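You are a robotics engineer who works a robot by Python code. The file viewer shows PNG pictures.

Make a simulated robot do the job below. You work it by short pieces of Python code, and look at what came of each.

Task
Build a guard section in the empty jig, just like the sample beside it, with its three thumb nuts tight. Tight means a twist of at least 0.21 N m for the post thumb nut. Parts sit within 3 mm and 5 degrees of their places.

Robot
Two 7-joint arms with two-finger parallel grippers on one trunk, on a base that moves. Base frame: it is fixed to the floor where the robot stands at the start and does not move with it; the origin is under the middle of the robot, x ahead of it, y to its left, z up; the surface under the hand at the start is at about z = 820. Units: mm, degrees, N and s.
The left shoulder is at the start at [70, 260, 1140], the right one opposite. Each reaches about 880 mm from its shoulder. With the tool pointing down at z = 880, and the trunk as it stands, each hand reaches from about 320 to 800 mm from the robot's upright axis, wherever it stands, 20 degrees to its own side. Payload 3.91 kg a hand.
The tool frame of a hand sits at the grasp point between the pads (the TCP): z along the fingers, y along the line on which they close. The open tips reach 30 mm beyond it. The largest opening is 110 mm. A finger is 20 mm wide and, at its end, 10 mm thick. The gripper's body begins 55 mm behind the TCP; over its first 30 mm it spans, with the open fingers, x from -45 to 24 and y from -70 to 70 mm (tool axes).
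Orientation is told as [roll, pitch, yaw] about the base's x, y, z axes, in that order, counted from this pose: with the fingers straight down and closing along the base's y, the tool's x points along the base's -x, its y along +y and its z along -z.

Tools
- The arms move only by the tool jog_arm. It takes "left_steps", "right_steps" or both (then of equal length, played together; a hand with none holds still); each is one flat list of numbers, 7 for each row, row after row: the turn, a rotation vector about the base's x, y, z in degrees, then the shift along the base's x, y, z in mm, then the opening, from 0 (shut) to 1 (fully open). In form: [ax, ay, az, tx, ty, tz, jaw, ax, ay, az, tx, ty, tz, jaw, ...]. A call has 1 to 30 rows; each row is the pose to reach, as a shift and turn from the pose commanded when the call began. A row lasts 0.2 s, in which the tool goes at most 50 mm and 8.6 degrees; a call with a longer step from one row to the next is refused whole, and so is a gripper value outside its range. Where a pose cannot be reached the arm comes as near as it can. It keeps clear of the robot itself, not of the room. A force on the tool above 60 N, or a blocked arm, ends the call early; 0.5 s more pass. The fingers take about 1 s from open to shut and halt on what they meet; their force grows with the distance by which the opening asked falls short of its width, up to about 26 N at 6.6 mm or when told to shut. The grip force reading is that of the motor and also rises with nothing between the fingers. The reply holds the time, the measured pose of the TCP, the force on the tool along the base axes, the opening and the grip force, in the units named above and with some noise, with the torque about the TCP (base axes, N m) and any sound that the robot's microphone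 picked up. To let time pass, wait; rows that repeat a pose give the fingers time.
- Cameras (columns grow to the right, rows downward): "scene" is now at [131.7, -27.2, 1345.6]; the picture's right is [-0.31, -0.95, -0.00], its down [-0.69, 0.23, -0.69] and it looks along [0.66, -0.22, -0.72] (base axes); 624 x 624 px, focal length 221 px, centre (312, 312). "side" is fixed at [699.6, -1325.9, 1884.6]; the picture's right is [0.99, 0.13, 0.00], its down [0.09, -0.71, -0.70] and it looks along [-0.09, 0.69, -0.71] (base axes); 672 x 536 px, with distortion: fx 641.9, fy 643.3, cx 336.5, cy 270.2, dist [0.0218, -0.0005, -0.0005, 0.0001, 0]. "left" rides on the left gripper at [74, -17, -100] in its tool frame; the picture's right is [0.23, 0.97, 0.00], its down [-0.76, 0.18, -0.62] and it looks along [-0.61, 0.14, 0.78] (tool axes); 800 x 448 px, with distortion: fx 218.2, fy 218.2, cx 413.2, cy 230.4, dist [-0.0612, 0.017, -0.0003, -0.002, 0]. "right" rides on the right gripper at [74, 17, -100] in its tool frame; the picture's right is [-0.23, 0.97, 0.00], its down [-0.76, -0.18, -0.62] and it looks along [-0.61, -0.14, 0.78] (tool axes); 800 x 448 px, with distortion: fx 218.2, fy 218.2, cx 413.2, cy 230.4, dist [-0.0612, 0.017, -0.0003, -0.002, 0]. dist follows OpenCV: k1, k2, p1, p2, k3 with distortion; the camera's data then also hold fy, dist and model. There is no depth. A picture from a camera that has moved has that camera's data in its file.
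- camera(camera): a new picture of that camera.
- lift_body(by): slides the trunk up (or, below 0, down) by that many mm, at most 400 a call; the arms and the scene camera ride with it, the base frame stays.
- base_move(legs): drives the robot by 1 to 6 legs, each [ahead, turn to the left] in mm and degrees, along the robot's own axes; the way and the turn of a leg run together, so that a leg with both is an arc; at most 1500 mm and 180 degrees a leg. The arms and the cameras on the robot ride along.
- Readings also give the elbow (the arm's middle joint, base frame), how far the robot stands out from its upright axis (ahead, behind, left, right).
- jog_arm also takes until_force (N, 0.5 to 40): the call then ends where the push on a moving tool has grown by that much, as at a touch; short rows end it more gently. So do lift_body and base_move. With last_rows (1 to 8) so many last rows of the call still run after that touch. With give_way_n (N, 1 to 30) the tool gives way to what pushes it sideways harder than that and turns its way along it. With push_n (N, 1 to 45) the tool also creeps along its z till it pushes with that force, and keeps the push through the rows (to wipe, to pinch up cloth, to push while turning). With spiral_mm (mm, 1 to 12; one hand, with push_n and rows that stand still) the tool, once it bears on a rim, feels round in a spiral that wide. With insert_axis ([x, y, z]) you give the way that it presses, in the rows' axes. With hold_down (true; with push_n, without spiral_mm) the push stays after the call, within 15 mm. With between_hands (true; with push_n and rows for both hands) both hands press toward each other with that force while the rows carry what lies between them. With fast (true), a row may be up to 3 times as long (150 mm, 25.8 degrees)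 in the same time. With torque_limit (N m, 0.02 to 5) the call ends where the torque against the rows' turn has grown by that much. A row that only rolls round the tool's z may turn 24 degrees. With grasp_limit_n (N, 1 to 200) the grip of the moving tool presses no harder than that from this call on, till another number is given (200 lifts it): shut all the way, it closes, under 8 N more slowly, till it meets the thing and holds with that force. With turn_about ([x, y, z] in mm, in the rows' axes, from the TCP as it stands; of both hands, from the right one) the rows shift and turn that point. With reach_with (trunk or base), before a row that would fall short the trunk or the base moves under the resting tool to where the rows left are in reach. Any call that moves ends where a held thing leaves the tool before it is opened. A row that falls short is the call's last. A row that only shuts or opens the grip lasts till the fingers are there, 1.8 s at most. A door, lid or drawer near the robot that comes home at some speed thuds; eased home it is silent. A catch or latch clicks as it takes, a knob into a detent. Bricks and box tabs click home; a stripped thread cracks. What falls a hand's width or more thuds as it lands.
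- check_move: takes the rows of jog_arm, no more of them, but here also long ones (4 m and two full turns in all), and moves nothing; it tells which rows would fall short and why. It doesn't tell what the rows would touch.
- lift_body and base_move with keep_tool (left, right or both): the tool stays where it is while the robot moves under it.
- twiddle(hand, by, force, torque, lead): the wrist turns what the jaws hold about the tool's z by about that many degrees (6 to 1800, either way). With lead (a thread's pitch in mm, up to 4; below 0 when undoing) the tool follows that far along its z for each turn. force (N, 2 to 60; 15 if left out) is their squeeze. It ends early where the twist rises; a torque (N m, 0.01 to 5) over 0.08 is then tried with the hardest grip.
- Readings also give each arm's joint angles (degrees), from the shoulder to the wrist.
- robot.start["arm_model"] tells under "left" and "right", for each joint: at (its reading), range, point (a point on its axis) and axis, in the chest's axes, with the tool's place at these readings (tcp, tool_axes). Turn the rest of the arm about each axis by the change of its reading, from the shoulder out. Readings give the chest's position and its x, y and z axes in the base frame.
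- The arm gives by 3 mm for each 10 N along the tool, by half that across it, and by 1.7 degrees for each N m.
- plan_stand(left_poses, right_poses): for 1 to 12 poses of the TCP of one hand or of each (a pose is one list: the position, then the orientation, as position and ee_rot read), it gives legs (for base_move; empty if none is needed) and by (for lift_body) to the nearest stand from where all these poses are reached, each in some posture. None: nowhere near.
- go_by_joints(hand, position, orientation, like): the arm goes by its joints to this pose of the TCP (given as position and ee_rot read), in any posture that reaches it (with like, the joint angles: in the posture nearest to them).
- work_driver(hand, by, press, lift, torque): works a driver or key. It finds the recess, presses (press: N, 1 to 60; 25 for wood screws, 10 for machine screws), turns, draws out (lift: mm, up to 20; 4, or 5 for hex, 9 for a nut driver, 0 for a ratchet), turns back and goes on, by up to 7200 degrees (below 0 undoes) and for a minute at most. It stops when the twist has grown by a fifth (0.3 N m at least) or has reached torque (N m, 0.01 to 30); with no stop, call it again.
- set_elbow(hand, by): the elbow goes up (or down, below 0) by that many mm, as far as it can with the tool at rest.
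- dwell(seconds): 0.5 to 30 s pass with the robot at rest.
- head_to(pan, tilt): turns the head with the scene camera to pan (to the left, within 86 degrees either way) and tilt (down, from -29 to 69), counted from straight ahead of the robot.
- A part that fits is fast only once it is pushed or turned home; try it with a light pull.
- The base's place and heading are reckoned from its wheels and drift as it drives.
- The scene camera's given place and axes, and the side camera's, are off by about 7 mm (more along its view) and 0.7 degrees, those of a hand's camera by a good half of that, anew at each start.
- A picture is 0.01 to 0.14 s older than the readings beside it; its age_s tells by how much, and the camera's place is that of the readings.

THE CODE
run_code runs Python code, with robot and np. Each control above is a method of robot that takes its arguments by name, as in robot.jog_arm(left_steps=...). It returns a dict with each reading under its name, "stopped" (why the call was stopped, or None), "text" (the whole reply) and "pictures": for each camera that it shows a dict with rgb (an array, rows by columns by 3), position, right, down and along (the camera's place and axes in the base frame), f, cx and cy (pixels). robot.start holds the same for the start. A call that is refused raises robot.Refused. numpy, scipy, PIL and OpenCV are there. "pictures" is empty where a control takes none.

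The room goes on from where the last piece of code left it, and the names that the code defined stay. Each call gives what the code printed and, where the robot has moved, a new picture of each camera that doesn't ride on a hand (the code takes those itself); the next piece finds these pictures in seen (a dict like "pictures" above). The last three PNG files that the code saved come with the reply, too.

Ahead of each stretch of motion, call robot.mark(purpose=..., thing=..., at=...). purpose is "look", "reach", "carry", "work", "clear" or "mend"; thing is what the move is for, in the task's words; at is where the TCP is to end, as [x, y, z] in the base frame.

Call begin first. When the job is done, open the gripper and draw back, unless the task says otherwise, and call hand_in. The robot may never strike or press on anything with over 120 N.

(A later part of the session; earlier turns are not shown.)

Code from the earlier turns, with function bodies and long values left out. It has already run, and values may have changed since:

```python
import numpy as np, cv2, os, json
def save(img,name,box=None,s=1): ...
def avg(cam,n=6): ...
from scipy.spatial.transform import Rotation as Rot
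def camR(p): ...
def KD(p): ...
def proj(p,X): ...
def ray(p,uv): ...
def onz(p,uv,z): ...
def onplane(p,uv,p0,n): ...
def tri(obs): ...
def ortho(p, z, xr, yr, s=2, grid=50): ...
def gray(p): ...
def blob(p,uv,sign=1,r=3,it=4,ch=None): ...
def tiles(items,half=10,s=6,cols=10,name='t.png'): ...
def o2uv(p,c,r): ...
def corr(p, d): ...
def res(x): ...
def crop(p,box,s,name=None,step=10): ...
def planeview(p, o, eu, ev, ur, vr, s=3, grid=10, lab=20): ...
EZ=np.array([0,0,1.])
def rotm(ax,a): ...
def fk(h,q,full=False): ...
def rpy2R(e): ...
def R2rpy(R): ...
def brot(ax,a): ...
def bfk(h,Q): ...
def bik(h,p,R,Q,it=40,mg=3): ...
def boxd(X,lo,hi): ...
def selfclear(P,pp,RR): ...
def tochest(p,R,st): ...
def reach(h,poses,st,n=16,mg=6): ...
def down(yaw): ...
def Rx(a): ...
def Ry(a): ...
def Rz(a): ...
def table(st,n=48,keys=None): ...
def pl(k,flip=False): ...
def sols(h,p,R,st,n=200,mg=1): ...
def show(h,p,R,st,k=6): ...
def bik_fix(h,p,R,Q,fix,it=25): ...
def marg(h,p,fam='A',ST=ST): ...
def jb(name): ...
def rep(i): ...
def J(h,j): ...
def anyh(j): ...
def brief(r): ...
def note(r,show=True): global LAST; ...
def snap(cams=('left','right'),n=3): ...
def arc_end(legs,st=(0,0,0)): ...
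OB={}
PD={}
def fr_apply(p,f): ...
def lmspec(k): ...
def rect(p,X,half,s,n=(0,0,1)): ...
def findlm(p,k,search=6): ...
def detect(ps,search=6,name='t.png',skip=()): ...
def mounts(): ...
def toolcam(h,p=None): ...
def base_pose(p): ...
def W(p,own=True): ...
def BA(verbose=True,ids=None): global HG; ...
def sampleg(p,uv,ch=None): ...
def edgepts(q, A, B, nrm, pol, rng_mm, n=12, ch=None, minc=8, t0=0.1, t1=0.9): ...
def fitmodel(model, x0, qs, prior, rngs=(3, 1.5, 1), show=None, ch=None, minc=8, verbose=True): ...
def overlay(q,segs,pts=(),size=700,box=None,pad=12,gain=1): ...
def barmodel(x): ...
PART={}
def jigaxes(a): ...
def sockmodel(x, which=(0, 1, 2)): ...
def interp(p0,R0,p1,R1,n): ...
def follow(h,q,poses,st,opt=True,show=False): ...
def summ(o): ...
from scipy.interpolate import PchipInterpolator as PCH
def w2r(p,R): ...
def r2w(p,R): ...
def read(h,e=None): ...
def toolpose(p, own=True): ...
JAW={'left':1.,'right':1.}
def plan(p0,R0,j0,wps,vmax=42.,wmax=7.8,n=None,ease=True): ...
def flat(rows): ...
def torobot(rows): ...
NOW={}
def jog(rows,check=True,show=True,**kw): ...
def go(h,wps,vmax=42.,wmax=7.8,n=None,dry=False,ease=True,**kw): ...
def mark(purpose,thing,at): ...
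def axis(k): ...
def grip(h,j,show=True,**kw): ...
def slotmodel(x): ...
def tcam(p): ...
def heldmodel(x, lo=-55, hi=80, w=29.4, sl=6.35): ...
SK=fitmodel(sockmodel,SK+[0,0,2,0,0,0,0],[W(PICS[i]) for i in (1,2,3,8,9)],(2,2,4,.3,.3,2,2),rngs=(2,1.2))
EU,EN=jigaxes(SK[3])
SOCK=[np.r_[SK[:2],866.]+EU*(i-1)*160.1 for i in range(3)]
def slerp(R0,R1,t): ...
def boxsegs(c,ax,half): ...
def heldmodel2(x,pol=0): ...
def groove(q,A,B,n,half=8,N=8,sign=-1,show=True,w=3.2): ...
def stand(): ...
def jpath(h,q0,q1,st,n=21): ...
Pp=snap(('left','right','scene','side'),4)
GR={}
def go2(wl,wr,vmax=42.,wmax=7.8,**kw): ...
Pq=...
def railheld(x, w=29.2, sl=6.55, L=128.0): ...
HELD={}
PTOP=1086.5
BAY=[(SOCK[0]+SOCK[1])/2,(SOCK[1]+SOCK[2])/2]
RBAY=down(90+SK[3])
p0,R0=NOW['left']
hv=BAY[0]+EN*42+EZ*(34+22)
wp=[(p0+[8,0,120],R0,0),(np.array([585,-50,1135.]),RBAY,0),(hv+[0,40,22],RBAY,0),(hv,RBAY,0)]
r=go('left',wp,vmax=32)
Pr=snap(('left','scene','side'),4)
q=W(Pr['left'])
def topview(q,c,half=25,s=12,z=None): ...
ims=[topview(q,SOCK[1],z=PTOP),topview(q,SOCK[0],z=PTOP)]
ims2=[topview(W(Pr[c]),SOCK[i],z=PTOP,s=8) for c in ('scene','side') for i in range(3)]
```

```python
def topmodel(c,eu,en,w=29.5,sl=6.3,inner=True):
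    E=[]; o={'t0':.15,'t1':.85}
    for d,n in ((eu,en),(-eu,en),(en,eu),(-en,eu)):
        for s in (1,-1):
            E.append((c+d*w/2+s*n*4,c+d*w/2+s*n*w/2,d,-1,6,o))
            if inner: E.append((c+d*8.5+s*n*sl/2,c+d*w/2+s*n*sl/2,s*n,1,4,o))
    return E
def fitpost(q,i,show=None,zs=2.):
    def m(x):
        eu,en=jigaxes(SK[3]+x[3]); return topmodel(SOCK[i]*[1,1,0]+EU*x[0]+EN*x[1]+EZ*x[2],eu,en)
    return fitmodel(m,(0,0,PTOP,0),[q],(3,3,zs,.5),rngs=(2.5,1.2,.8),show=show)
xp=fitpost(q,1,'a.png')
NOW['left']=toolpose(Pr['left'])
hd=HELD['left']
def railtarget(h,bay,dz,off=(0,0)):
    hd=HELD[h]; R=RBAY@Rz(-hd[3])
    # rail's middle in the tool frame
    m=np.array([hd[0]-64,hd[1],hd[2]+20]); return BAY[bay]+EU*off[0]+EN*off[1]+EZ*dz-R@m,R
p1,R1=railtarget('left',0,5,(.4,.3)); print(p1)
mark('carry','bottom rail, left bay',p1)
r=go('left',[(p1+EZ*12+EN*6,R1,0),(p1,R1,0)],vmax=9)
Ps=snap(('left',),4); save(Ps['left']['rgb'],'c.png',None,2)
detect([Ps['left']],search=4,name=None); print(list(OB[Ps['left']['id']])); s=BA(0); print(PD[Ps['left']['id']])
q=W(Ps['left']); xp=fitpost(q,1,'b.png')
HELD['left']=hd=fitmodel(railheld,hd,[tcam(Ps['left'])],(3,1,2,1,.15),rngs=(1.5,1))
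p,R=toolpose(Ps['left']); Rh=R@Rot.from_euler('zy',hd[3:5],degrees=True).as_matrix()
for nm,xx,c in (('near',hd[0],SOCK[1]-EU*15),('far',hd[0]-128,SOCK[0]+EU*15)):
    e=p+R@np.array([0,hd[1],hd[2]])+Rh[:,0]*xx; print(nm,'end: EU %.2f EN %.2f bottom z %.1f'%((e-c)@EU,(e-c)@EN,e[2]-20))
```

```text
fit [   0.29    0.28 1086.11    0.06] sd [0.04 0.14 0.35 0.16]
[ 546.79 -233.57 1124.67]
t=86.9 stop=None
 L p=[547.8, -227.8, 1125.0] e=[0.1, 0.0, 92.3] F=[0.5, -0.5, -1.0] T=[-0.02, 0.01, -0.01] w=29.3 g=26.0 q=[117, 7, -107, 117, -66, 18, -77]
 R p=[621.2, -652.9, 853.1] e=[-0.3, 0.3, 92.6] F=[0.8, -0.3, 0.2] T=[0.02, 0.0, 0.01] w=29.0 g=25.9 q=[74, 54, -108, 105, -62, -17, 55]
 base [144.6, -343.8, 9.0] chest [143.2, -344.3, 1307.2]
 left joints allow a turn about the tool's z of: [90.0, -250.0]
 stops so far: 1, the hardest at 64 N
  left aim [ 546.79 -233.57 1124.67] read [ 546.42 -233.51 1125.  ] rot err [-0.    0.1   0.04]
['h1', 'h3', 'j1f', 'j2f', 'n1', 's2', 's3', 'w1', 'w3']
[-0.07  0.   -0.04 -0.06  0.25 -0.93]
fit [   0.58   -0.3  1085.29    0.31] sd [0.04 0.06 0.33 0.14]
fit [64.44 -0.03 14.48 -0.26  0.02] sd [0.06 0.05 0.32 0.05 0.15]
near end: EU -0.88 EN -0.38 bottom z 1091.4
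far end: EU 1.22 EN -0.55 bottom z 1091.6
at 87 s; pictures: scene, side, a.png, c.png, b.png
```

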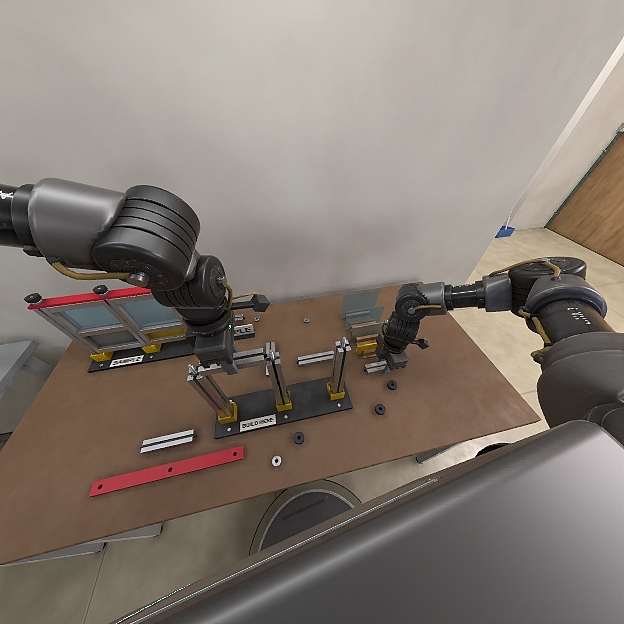

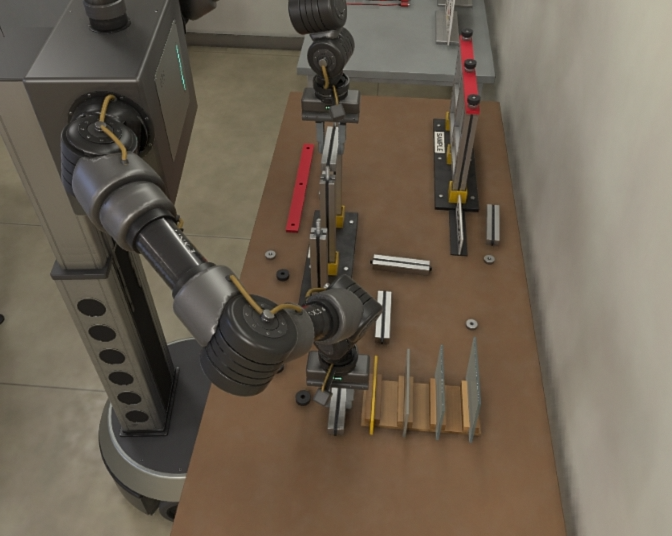

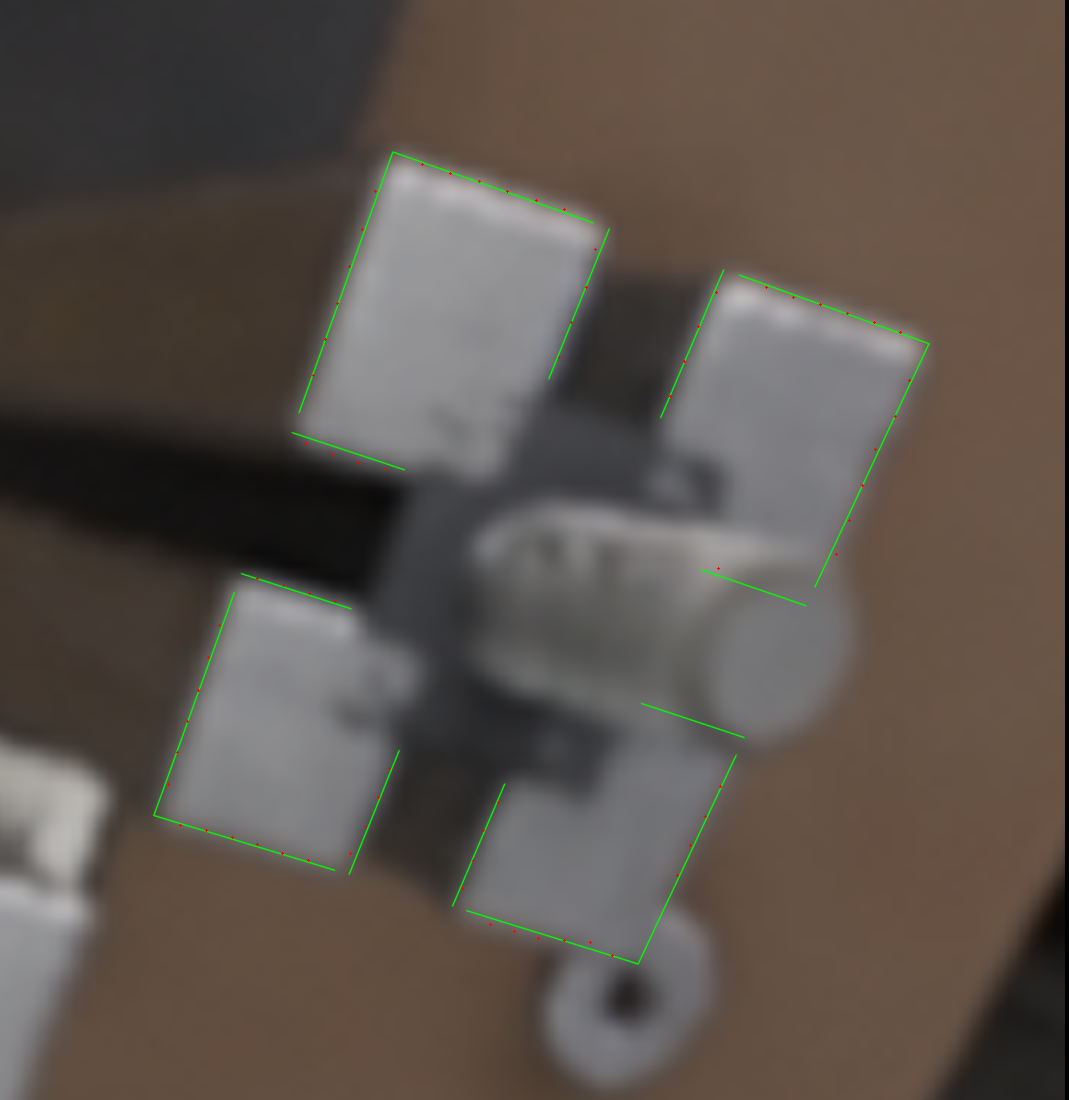

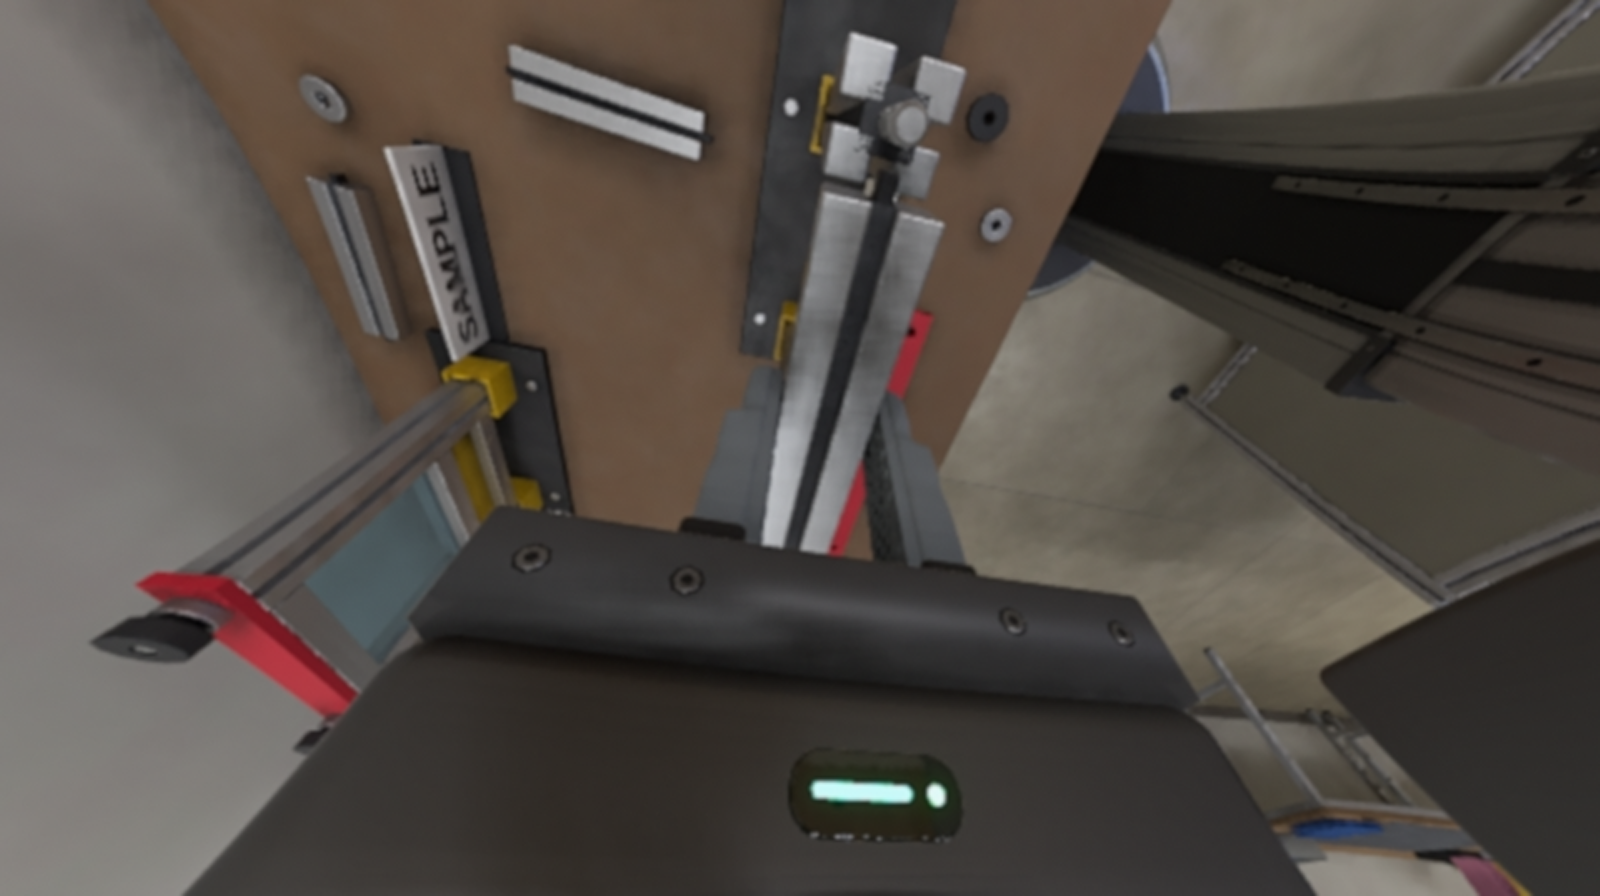

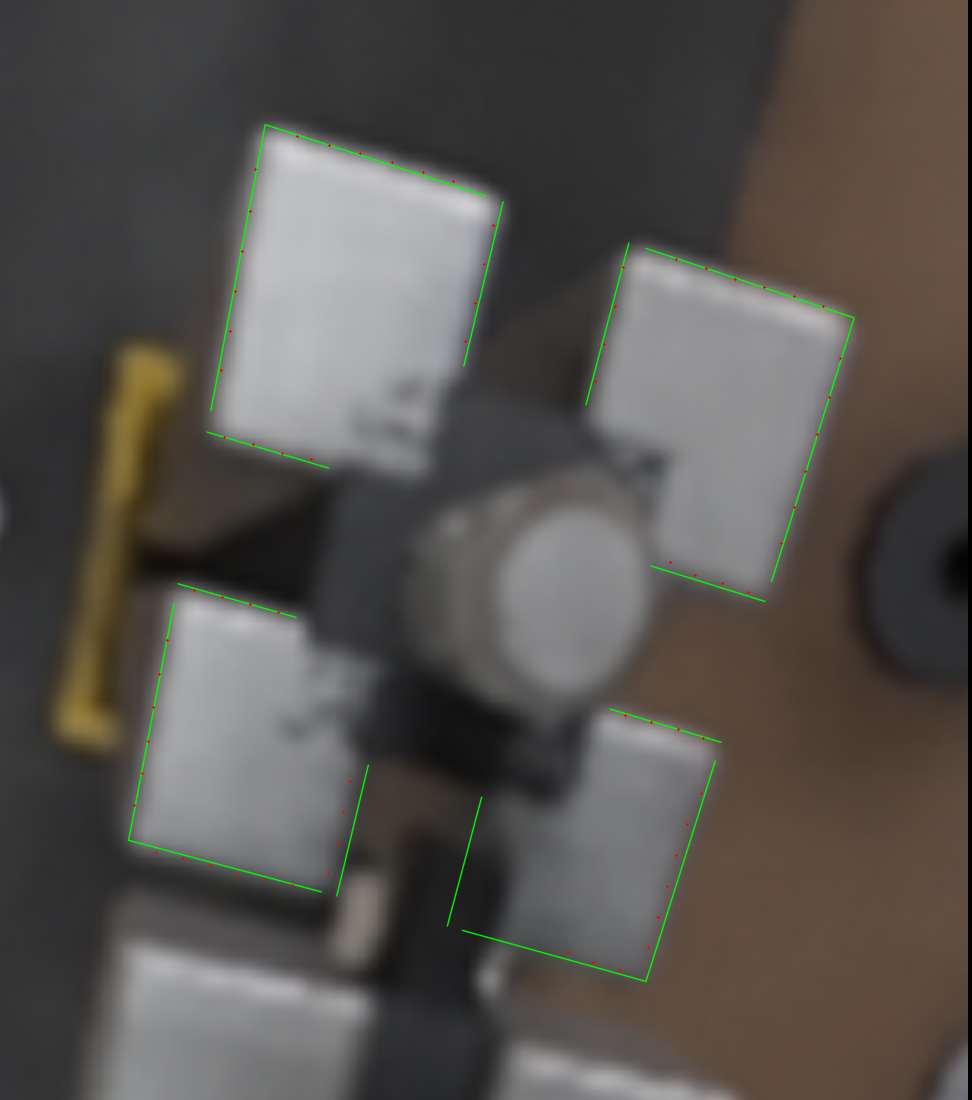

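```python
PTOP=1085.6
for b in BAY: b[2]=PTOP
NOW['left']=p,R=toolpose(Ps['left'])
p1=p+EU*.3+EN*.15
pe=np.r_[p1[:2],1028.]
mark('carry','bottom rail, left bay',pe)
r=go('left',[(p1-EZ*4,R,0),(pe,R,0)],vmax=6,until_force=4)
Pt=snap(('left',),3); save(Pt['left']['rgb'],'a.png',None,2)
```

```text
t=91.4 stop=None
 L p=[549.1, -229.6, 1026.4] e=[0.1, 0.0, 92.3] F=[0.8, -0.2, -1.2] T=[0.0, 0.02, 0.02] w=29.3 g=25.5 q=[105, 5, -114, 115, -64, 5, -79]
 R p=[621.2, -653.0, 853.1] e=[-0.2, 0.3, 92.5] F=[-0.8, 0.1, 0.6] T=[0.07, -0.02, 0.0] w=29.0 g=26.5 q=[74, 54, -108, 105, -62, -17, 55]
 base [144.6, -343.8, 9.0] chest [143.3, -344.3, 1307.2]
 left joints allow a turn about the tool's z of: [90.0, -250.0]
 stops so far: 1, the hardest at 64 N
  left aim [ 546.33 -233.76 1028.  ] read [ 547.76 -235.31 1026.4 ] rot err [-0.13 -0.08 -0.01]
at 91 s; pictures: scene, side, a.png
```

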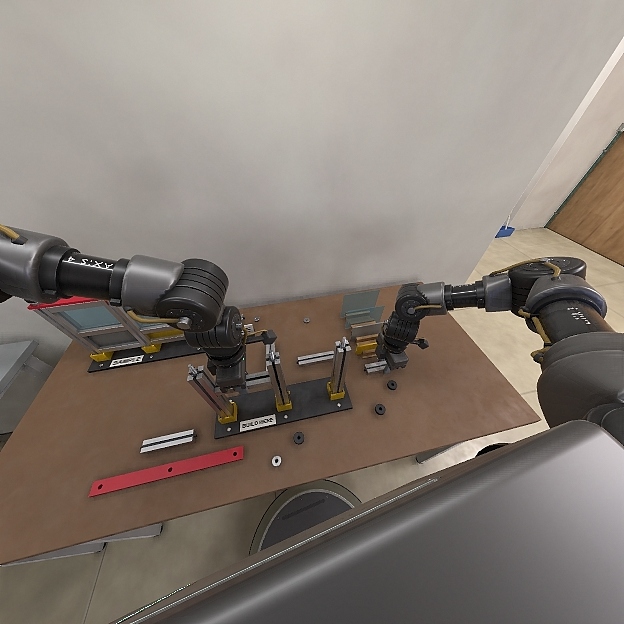

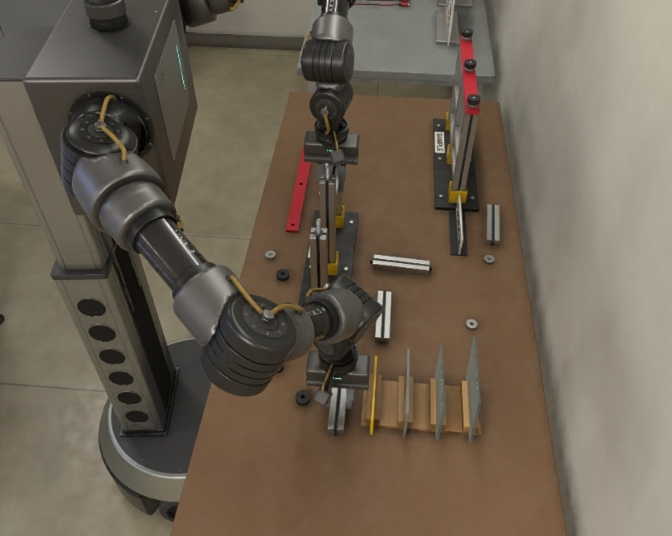

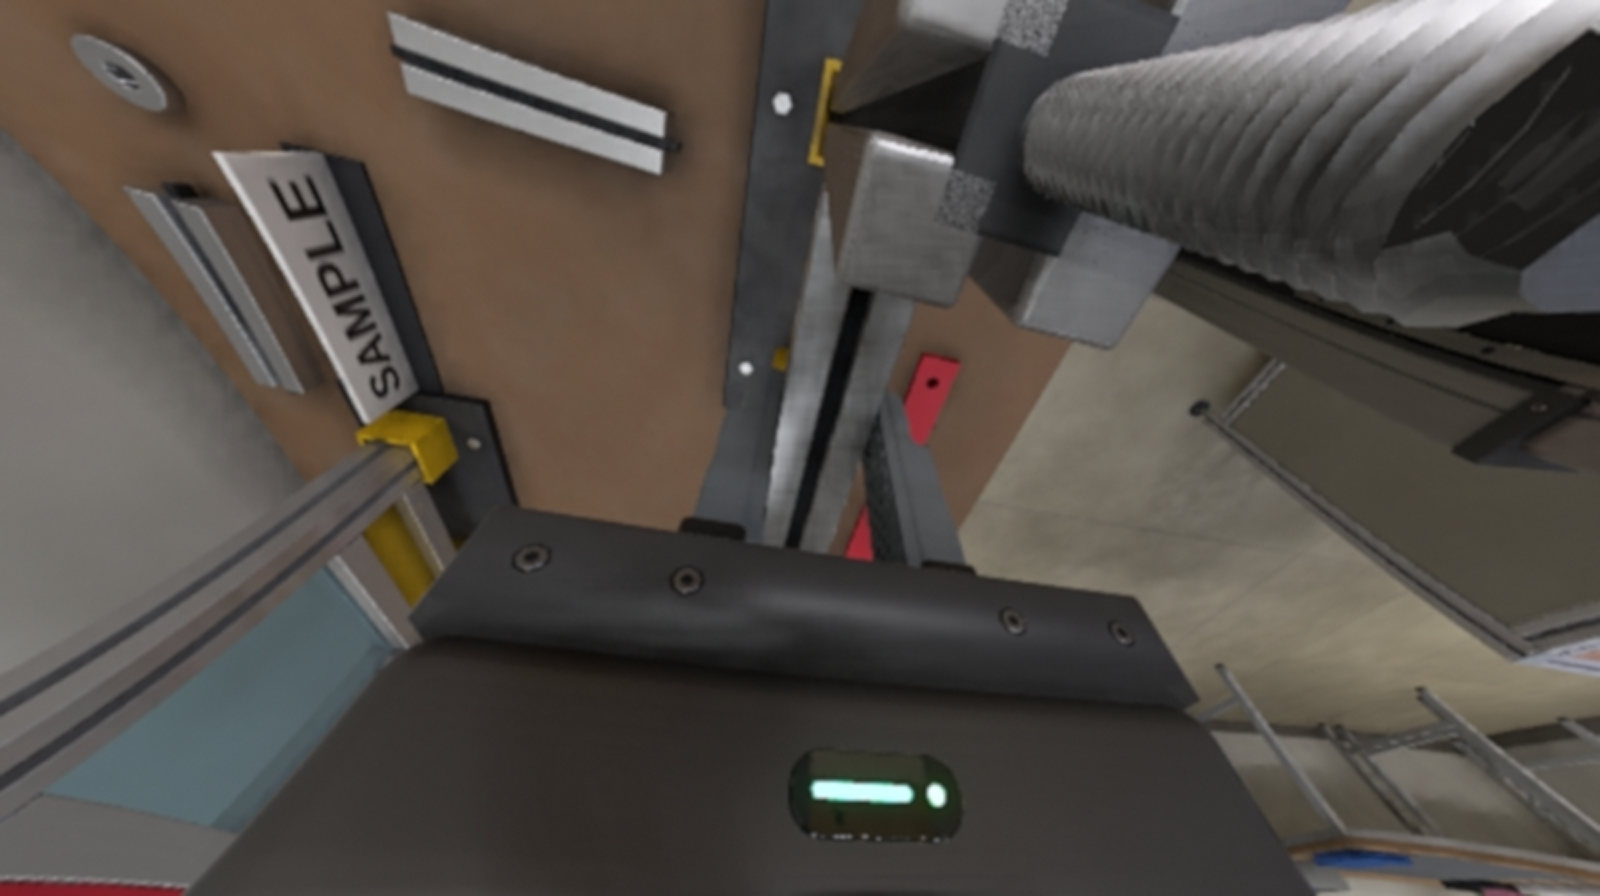

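```python
mark('clear','bottom rail, left bay',NOW['left'][0])
r=grip('left',.40)
Pu=snap(('left','scene','side'),3); save(Pu['left']['rgb'],'a.png',None,2)
def frontview(p,name=None,c=None,s=3):
    c=SOCK[1]*[1,1,0] if c is None else c
    im=planeview(W(p),c-EN*15,EU,EZ,(-200,200),(820,1140),s,grid=10,lab=20)
    if name: save(im,name)
    return im
frontview(Pu['scene'],'b.png')
```

```text
t=92.0 stop=None
 L p=[549.3, -228.1, 1026.2] e=[0.1, 0.0, 92.3] F=[-0.2, -1.0, 0.4] T=[0.02, 0.0, 0.0] w=44.3 g=0.0 q=[105, 5, -114, 115, -64, 5, -79]
 R p=[621.2, -653.0, 853.1] e=[-0.3, 0.3, 92.5] F=[-0.3, 0.2, 0.3] T=[0.08, 0.01, 0.01] w=29.0 g=25.6 q=[74, 54, -108, 105, -62, -17, 55]
 base [144.6, -343.8, 9.0] chest [143.1, -344.4, 1307.2]
 left_mean force: [0.07, -0.02, -0.51]
 right_mean force: [0.31, 0.02, 0.96]
 left joints allow a turn about the tool's z of: [90.0, -250.0]
 heard: thud
 stops so far: 1, the hardest at 64 N
  left aim [ 546.33 -233.76 1028.  ] read [ 547.97 -233.81 1026.2 ] rot err [-0.13 -0.08 -0.01]
at 92 s; pictures: scene, side, a.png, b.png
```

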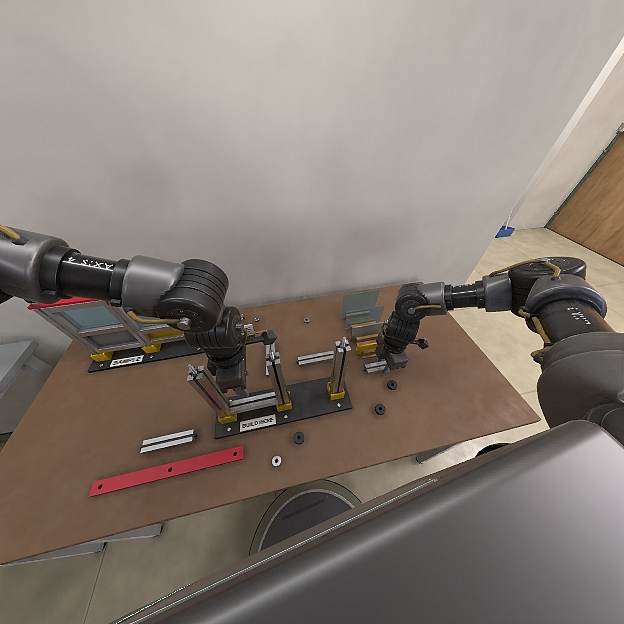

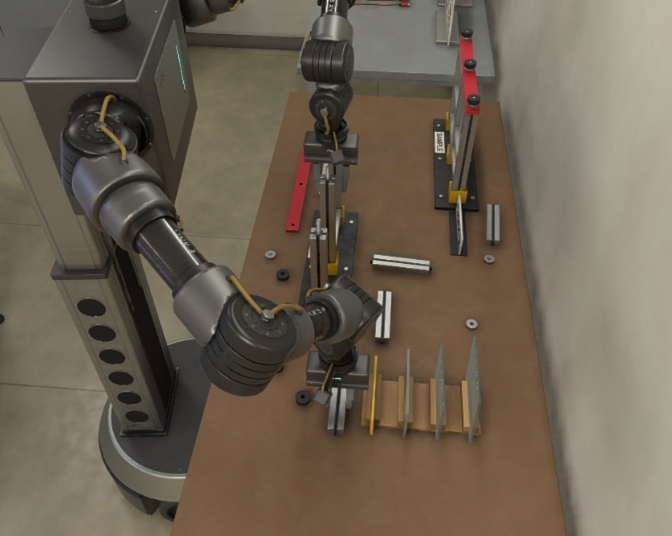

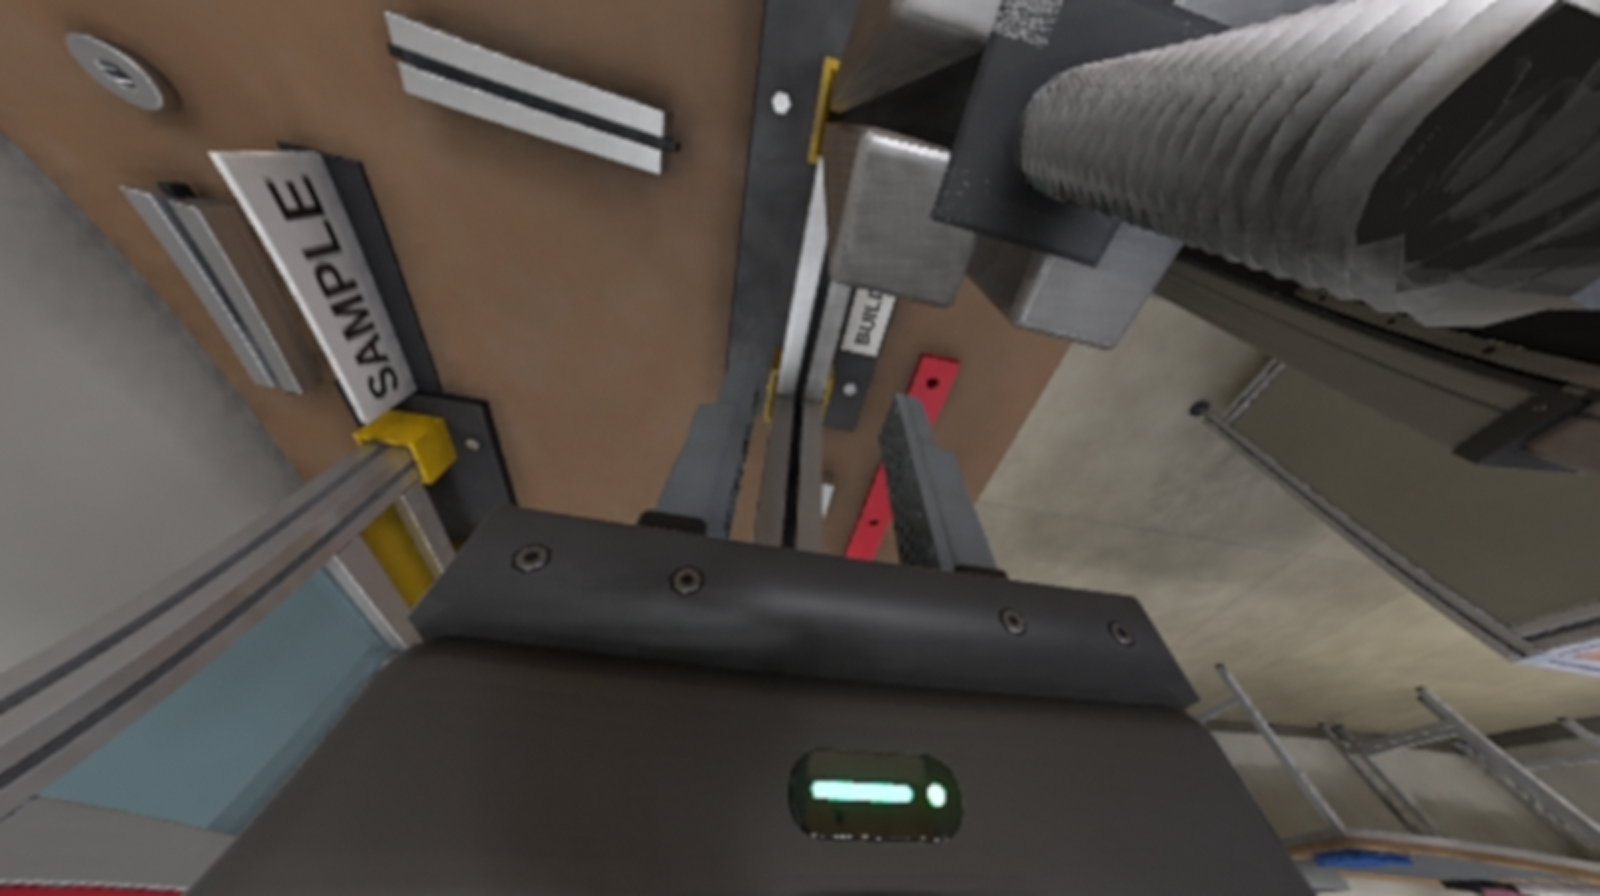

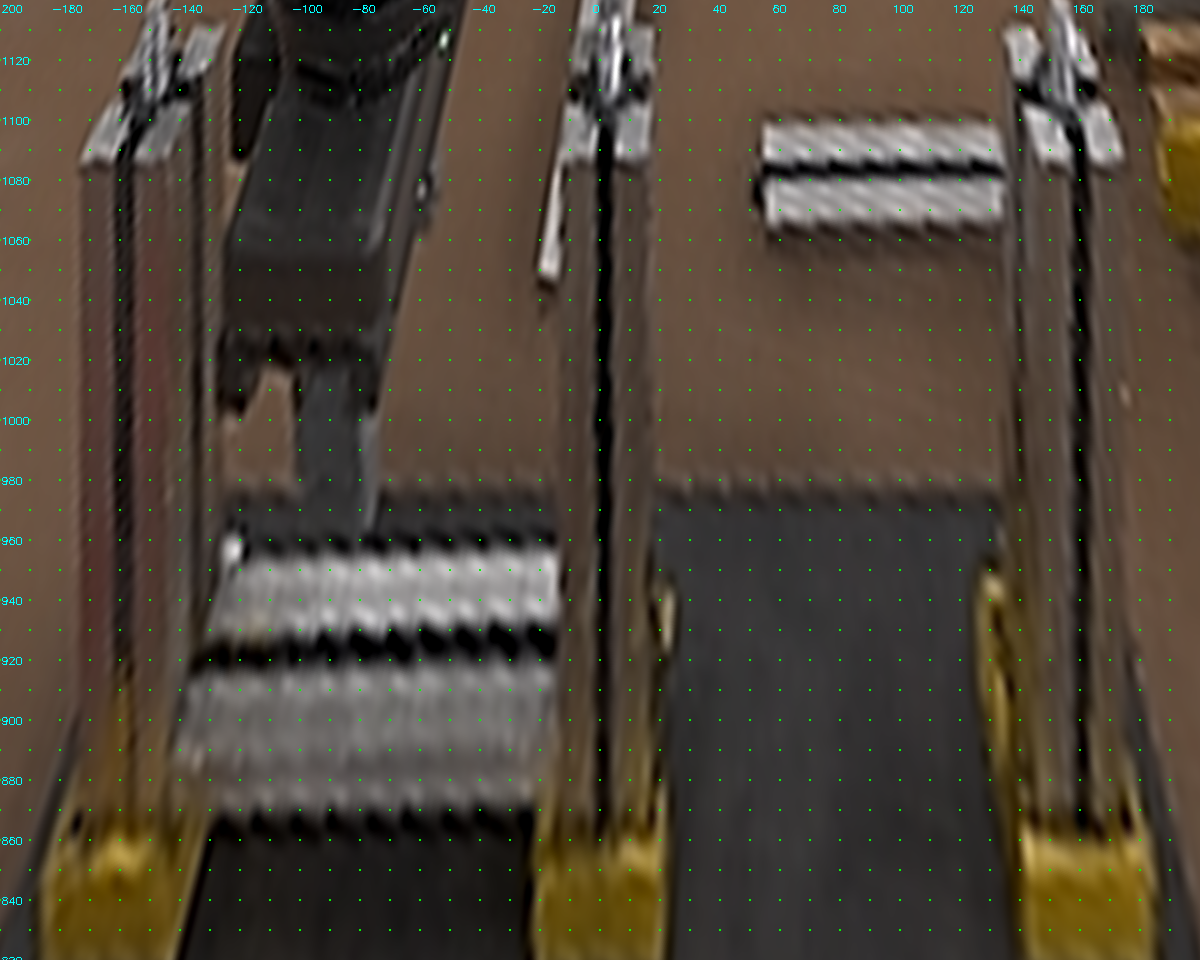

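```python
Pu=snap(('left','scene','side'),4)
detect([Pu['left'],Pu['scene']],search=4,name=None); print(list(OB[Pu['left']['id']])); s=BA(0)
c=BAY[0]*[1,1,0]
segs=boxsegs(c+EZ*875,[EU,EN,EZ],(64,15,10))+[(c+EZ*885-EU*64,c+EZ*885+EU*64)]
a=overlay(W(Pu['scene']),segs,size=1000,gain=1.2); save(a,'a.png')
save(np.vstack([planeview(W(Pu[k]),c+EZ*885,EU,EN,(-100,100),(-35,35),6,grid=5) for k in ('left','scene')]),'b.png')
```

```text
['h2', 'h3', 'j1n', 'j2f', 's3', 'w3']
at 92 s; pictures: a.png, b.png
```

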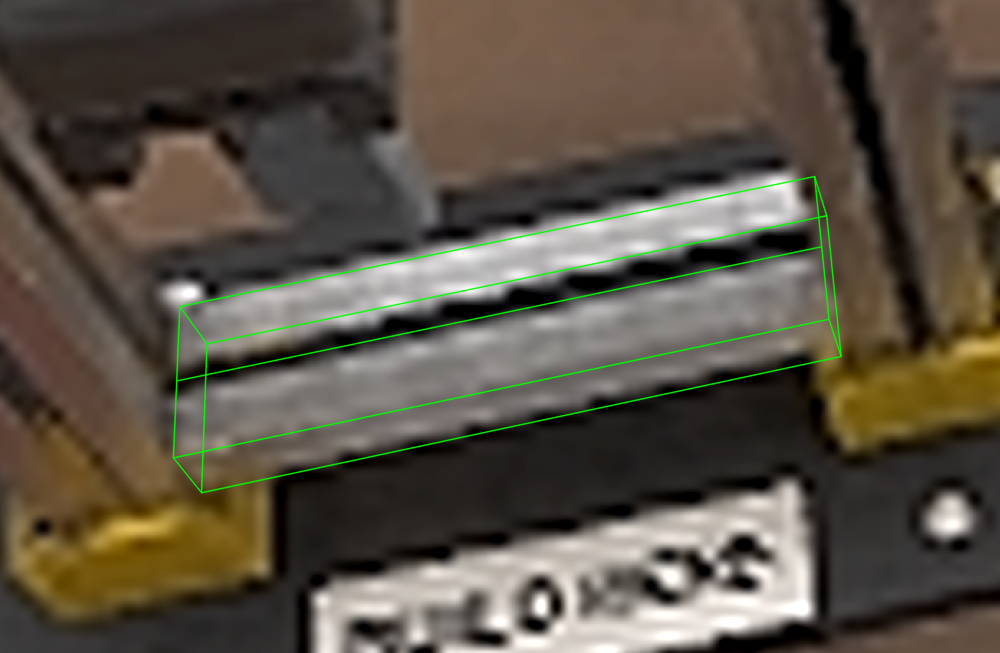

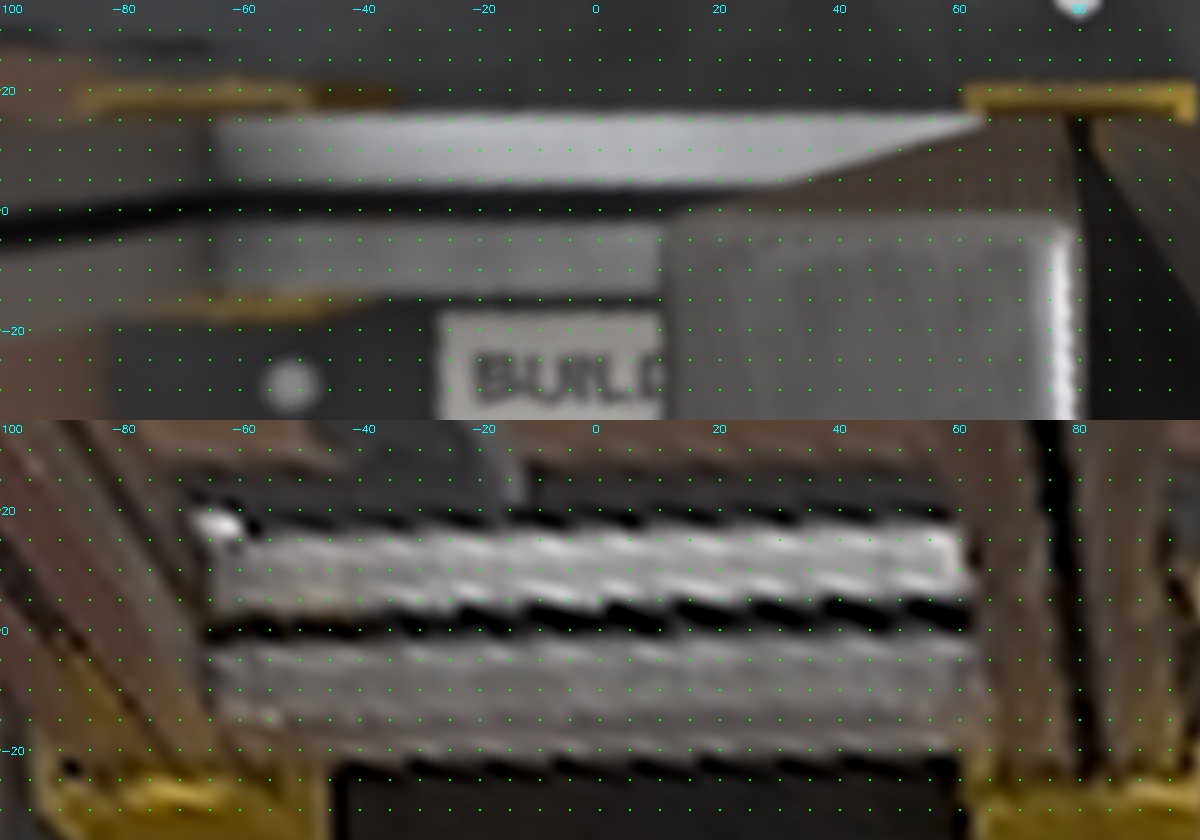

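```python
def plan(p0,R0,j0,wps,vmax=42.,wmax=7.8,n=None,ease=True):
    P=[np.zeros(3)]+[np.array(w[0],float)-p0 for w in wps]; RV=[np.zeros(3)]+[np.degrees(Rot.from_matrix(w[1]@R0.T).as_rotvec()) for w in wps]; Jw=[j0]+[w[2] for w in wps]
    V=np.array([w[3] if len(w)>3 else vmax for w in wps],float)
    for i in range(1,len(RV)):
        a=np.linalg.norm(RV[i])
        if a>1:
            alt=RV[i]*(a-360)/a
            if np.linalg.norm(alt-RV[i-1])<np.linalg.norm(RV[i]-RV[i-1]): RV[i]=alt
    Y=np.c_[RV,P,Jw]
    def dist(Y):
        d=np.diff(Y,axis=0); Rr=Rot.from_rotvec(Y[:,:3],degrees=True); return np.linalg.norm(d[:,3:6],axis=1),np.degrees((Rr[1:]*Rr[:-1].inv()).magnitude())
    dl,da=dist(Y); s=np.r_[0,np.cumsum(np.maximum(np.maximum(dl,da*vmax/wmax),1e-3))]
    f=PCH(s,Y) if len(Y)>2 else (lambda t:Y[0]+np.outer(t/s[-1],Y[1]-Y[0]))
    t=np.linspace(0,s[-1],600); dl,da=dist(f(t)); v=V[np.clip(np.searchsorted(s,t[1:]-1e-9)-1,0,len(V)-1)]
    ds=np.diff(t)
    for i in range(len(v)-2,-1,-1): v[i]=min(v[i],np.sqrt(v[i+1]**2+2*9*ds[i]))
    for i in range(1,len(v)): v[i]=min(v[i],np.sqrt(v[i-1]**2+2*12*ds[i]))
    sd=np.r_[0,np.cumsum(np.maximum(np.maximum(dl/v,da/wmax),1e-9))]; Ltot=sd[-1]
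    def prof(N):
        w=np.ones(N)
        if ease and N>=3:
            w[0]=.5 if V[0]>15 else .8
            if V[-1]>15: w[-1]=.35; w[-2]=min(w[-2],.75)
            else: w[-1]=.6
        return w
    N=1
    while prof(N).sum()<Ltot: N+=1
    if n: N=max(n,N)
    w=prof(N); u=np.cumsum(w)/w.sum()*Ltot
    rows=f(np.interp(u,sd,t)); rows[-1]=Y[-1]; rows[:,6]=np.clip(rows[:,6],0,1); return rows
def both(wl,wr,vmax=36.,wmax=7.5,dry=False,dl=0,dr=0,**kw):
    # each hand at its own pace; dl/dr: rows to wait before starting
    out={}
    for h,w,d in (('left',wl,dl),('right',wr,dr)):
        rows=plan(*NOW[h],JAW[h],w,vmax,wmax); out[h]=np.vstack([np.tile([0,0,0,0,0,0,JAW[h]],(d,1)),rows]) if d else rows
    n=max(len(v) for v in out.values()); print({h:len(v) for h,v in out.items()})
    for h,w,d in (('left',wl,dl),('right',wr,dr)):
        rows=plan(*NOW[h],JAW[h],w,vmax,wmax,n-d); out[h]=np.vstack([np.tile([0,0,0,0,0,0,JAW[h]],(d,1)),rows]) if d else rows
    if dry:
        print(robot.check_move(**{h+'_steps':flat(torobot(v)) for h,v in out.items()})['text'] if n<=30 else 'too long'); return out
    return jog(out,**kw)
NOW['left']=toolpose(Pu['left']); NOW['right']=toolpose(Pq['right'])
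pl_,Rl=NOW['left']; pr_,Rr=NOW['right']
g1=np.array([501.3,3.6,852.]); R1_=down(92.6)
wl=[(pl_+[0,0,60],Rl,.4,18),(pl_+[0,8,135],Rl,.42),(np.array([515,-60,1165.]),R1_,.46),(g1+[0,5,200],R1_,.46),(g1+[0,0,38],R1_,.46)]
p1,R1=railtarget('right',1,5,(.3,.2))
wr=[(pr_+[0,0,130],Rr,0),(np.array([612,-600,1150.]),R1,0),(p1+[8,-25,48],R1,0),(p1+EZ*30,R1,0,20),(p1,R1,0,9)]
out=both(wl,wr,dry=True)
for a,b in zip(out['left'],out['right']): print((pl_+a[3:6]).round(),(pr_+b[3:6]).round())
```

```text
{'left': 21, 'right': 21}
every row is in reach
[ 547. -234. 1035.] [ 618. -659.  871.]
[ 547. -234. 1053.] [ 618. -659.  906.]
[ 547. -234. 1070.] [ 618. -659.  941.]
[ 547. -234. 1087.] [ 618. -659.  977.]
[ 547. -233. 1111.] [ 617. -657. 1012.]
[ 547. -230. 1143.] [ 617. -651. 1046.]
[ 545. -210. 1163.] [ 616. -641. 1080.]
[ 538. -176. 1164.] [ 615. -629. 1113.]
[ 531. -142. 1164.] [ 613. -610. 1142.]
[ 525. -108. 1165.] [ 608. -579. 1157.]
[ 518.  -74. 1165.] [ 599. -545. 1163.]
[ 511.  -41. 1157.] [ 590. -512. 1167.]
[ 507.  -19. 1131.] [ 579. -478. 1171.]
[ 504.   -3. 1100.] [ 570. -447. 1172.]
[ 502.    7. 1067.] [ 562. -422. 1173.]
[ 501.    9. 1032.] [ 556. -405. 1168.]
[501.   8. 998.] [ 553. -395. 1157.]
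[501.   8. 963.] [ 553. -395. 1148.]
[501.   6. 928.] [ 553. -395. 1139.]
[501.   5. 902.] [ 553. -395. 1130.]
[501.   4. 890.] [ 553. -395. 1125.]
at 92 s; pictures: scene, side
```

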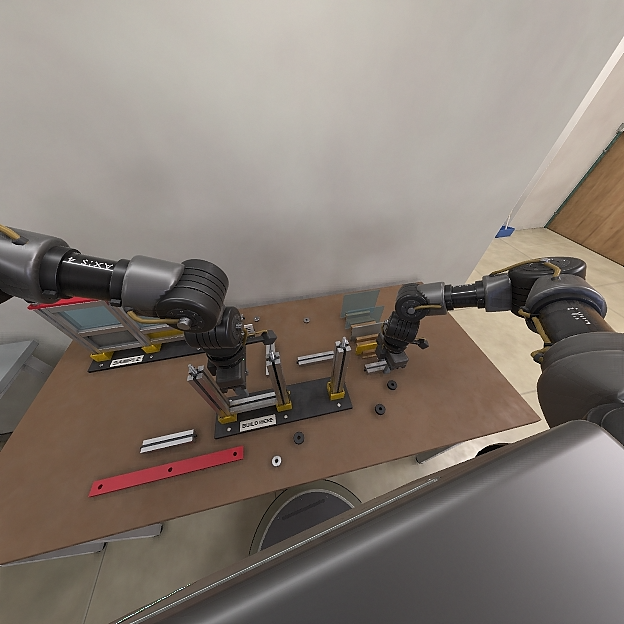

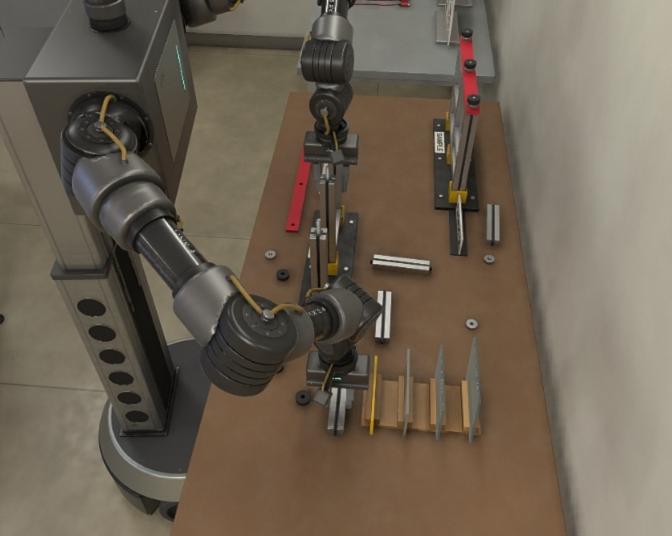

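```python
wl[-1]=(g1+[0,0,70],R1_,.46); wl.append((g1+[0,0,38],R1_,.46,14))
mark('carry','bottom rail, right bay',p1)
r=both(wl,wr)
def railcheck(h,bay,name='b.png'):
    P_=snap((h,),4)[h]
    detect([P_],search=4,name=None); BA(0,ids=None); print(list(OB[P_['id']]),PD.get(P_['id']))
    q=W(P_); p,R=toolpose(P_); sgn=1 if R[:,0]@EU>0 else -1; i=bay+1 if sgn>0 else bay
    xp=fitpost(q,i,name,zs=.6)
    HELD[h]=hd=fitmodel(railheld,HELD[h],[tcam(P_)],(3,1,1,1,.15),rngs=(1.5,1))
    Rh=R@Rot.from_euler('zy',hd[3:5],degrees=True).as_matrix()
    ctr=p+R@np.array([0,hd[1],hd[2]])+Rh[:,0]*(hd[0]-64)
    e=ctr+Rh[:,0]*64; yawerr=np.degrees(np.arctan2(Rh[:,0]@EN*sgn,Rh[:,0]@EU*sgn)); pitch=np.degrees(np.arcsin(Rh[2,0]*sgn))
    du=(ctr-BAY[bay])@EU-xp[0]; dn=(e-BAY[bay])@EN-xp[1]
    print('rail against the near post: EU %.2f EN %.2f, yaw %.2f pitch %.2f, clear above %.1f'%(du,dn,yawerr,pitch,e[2]-20-xp[2]))
    NOW[h]=(p,R); return P_,du,dn,yawerr,pitch
Pv,du,dn,ye,pe_=railcheck('right',1); save(Pv['rgb'],'a.png',None,2)
```

```text
{'left': 22, 'right': 21}
t=97.1 stop=None
 L p=[502.7, 7.6, 889.6] e=[-0.1, 0.2, 92.7] F=[0.1, 0.2, -0.2] T=[0.0, 0.01, 0.02] w=50.6 g=0.0 q=[89, 41, -125, 117, -57, -16, -114]
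 R p=[556.0, -388.9, 1124.8] e=[0.0, 0.2, 92.5] F=[-0.4, 0.3, -1.2] T=[-0.02, 0.02, 0.03] w=29.0 g=26.5 q=[119, 15, -109, 127, -64, 16, 117]
 base [144.6, -343.8, 9.0] chest [143.6, -344.1, 1306.8]
 left joints allow a turn about the tool's z of: [60.0, -290.0]
 right joints allow a turn about the tool's z of: [50.0, -290.0]
 stops so far: 1, the hardest at 64 N
  left aim [501.3   3.6 890. ] read [502.33   2.13 889.6 ] rot err [-0.2  -0.11 -0.14]
  right aim [ 553.2  -394.64 1125.09] read [ 553.93 -394.59 1124.8 ] rot err [-0.2  -0.01  0.09]
['j2n', 'j3n', 'n1', 'w1', 'w2', 'w3'] [ 0.04  0.09 -0.05  0.44 -0.08 -0.6 ]
fit [   0.23   -0.45 1085.68    0.46] sd [0.04 0.09 0.38 0.15]
fit [63.31  0.02 15.75  0.04 -0.12] sd [0.05 0.05 0.33 0.06 0.19]
rail against the near post: EU 0.36 EN 0.32, yaw 0.12 pitch 0.06, clear above 4.1
at 97 s; pictures: scene, side, b.png, a.png
```

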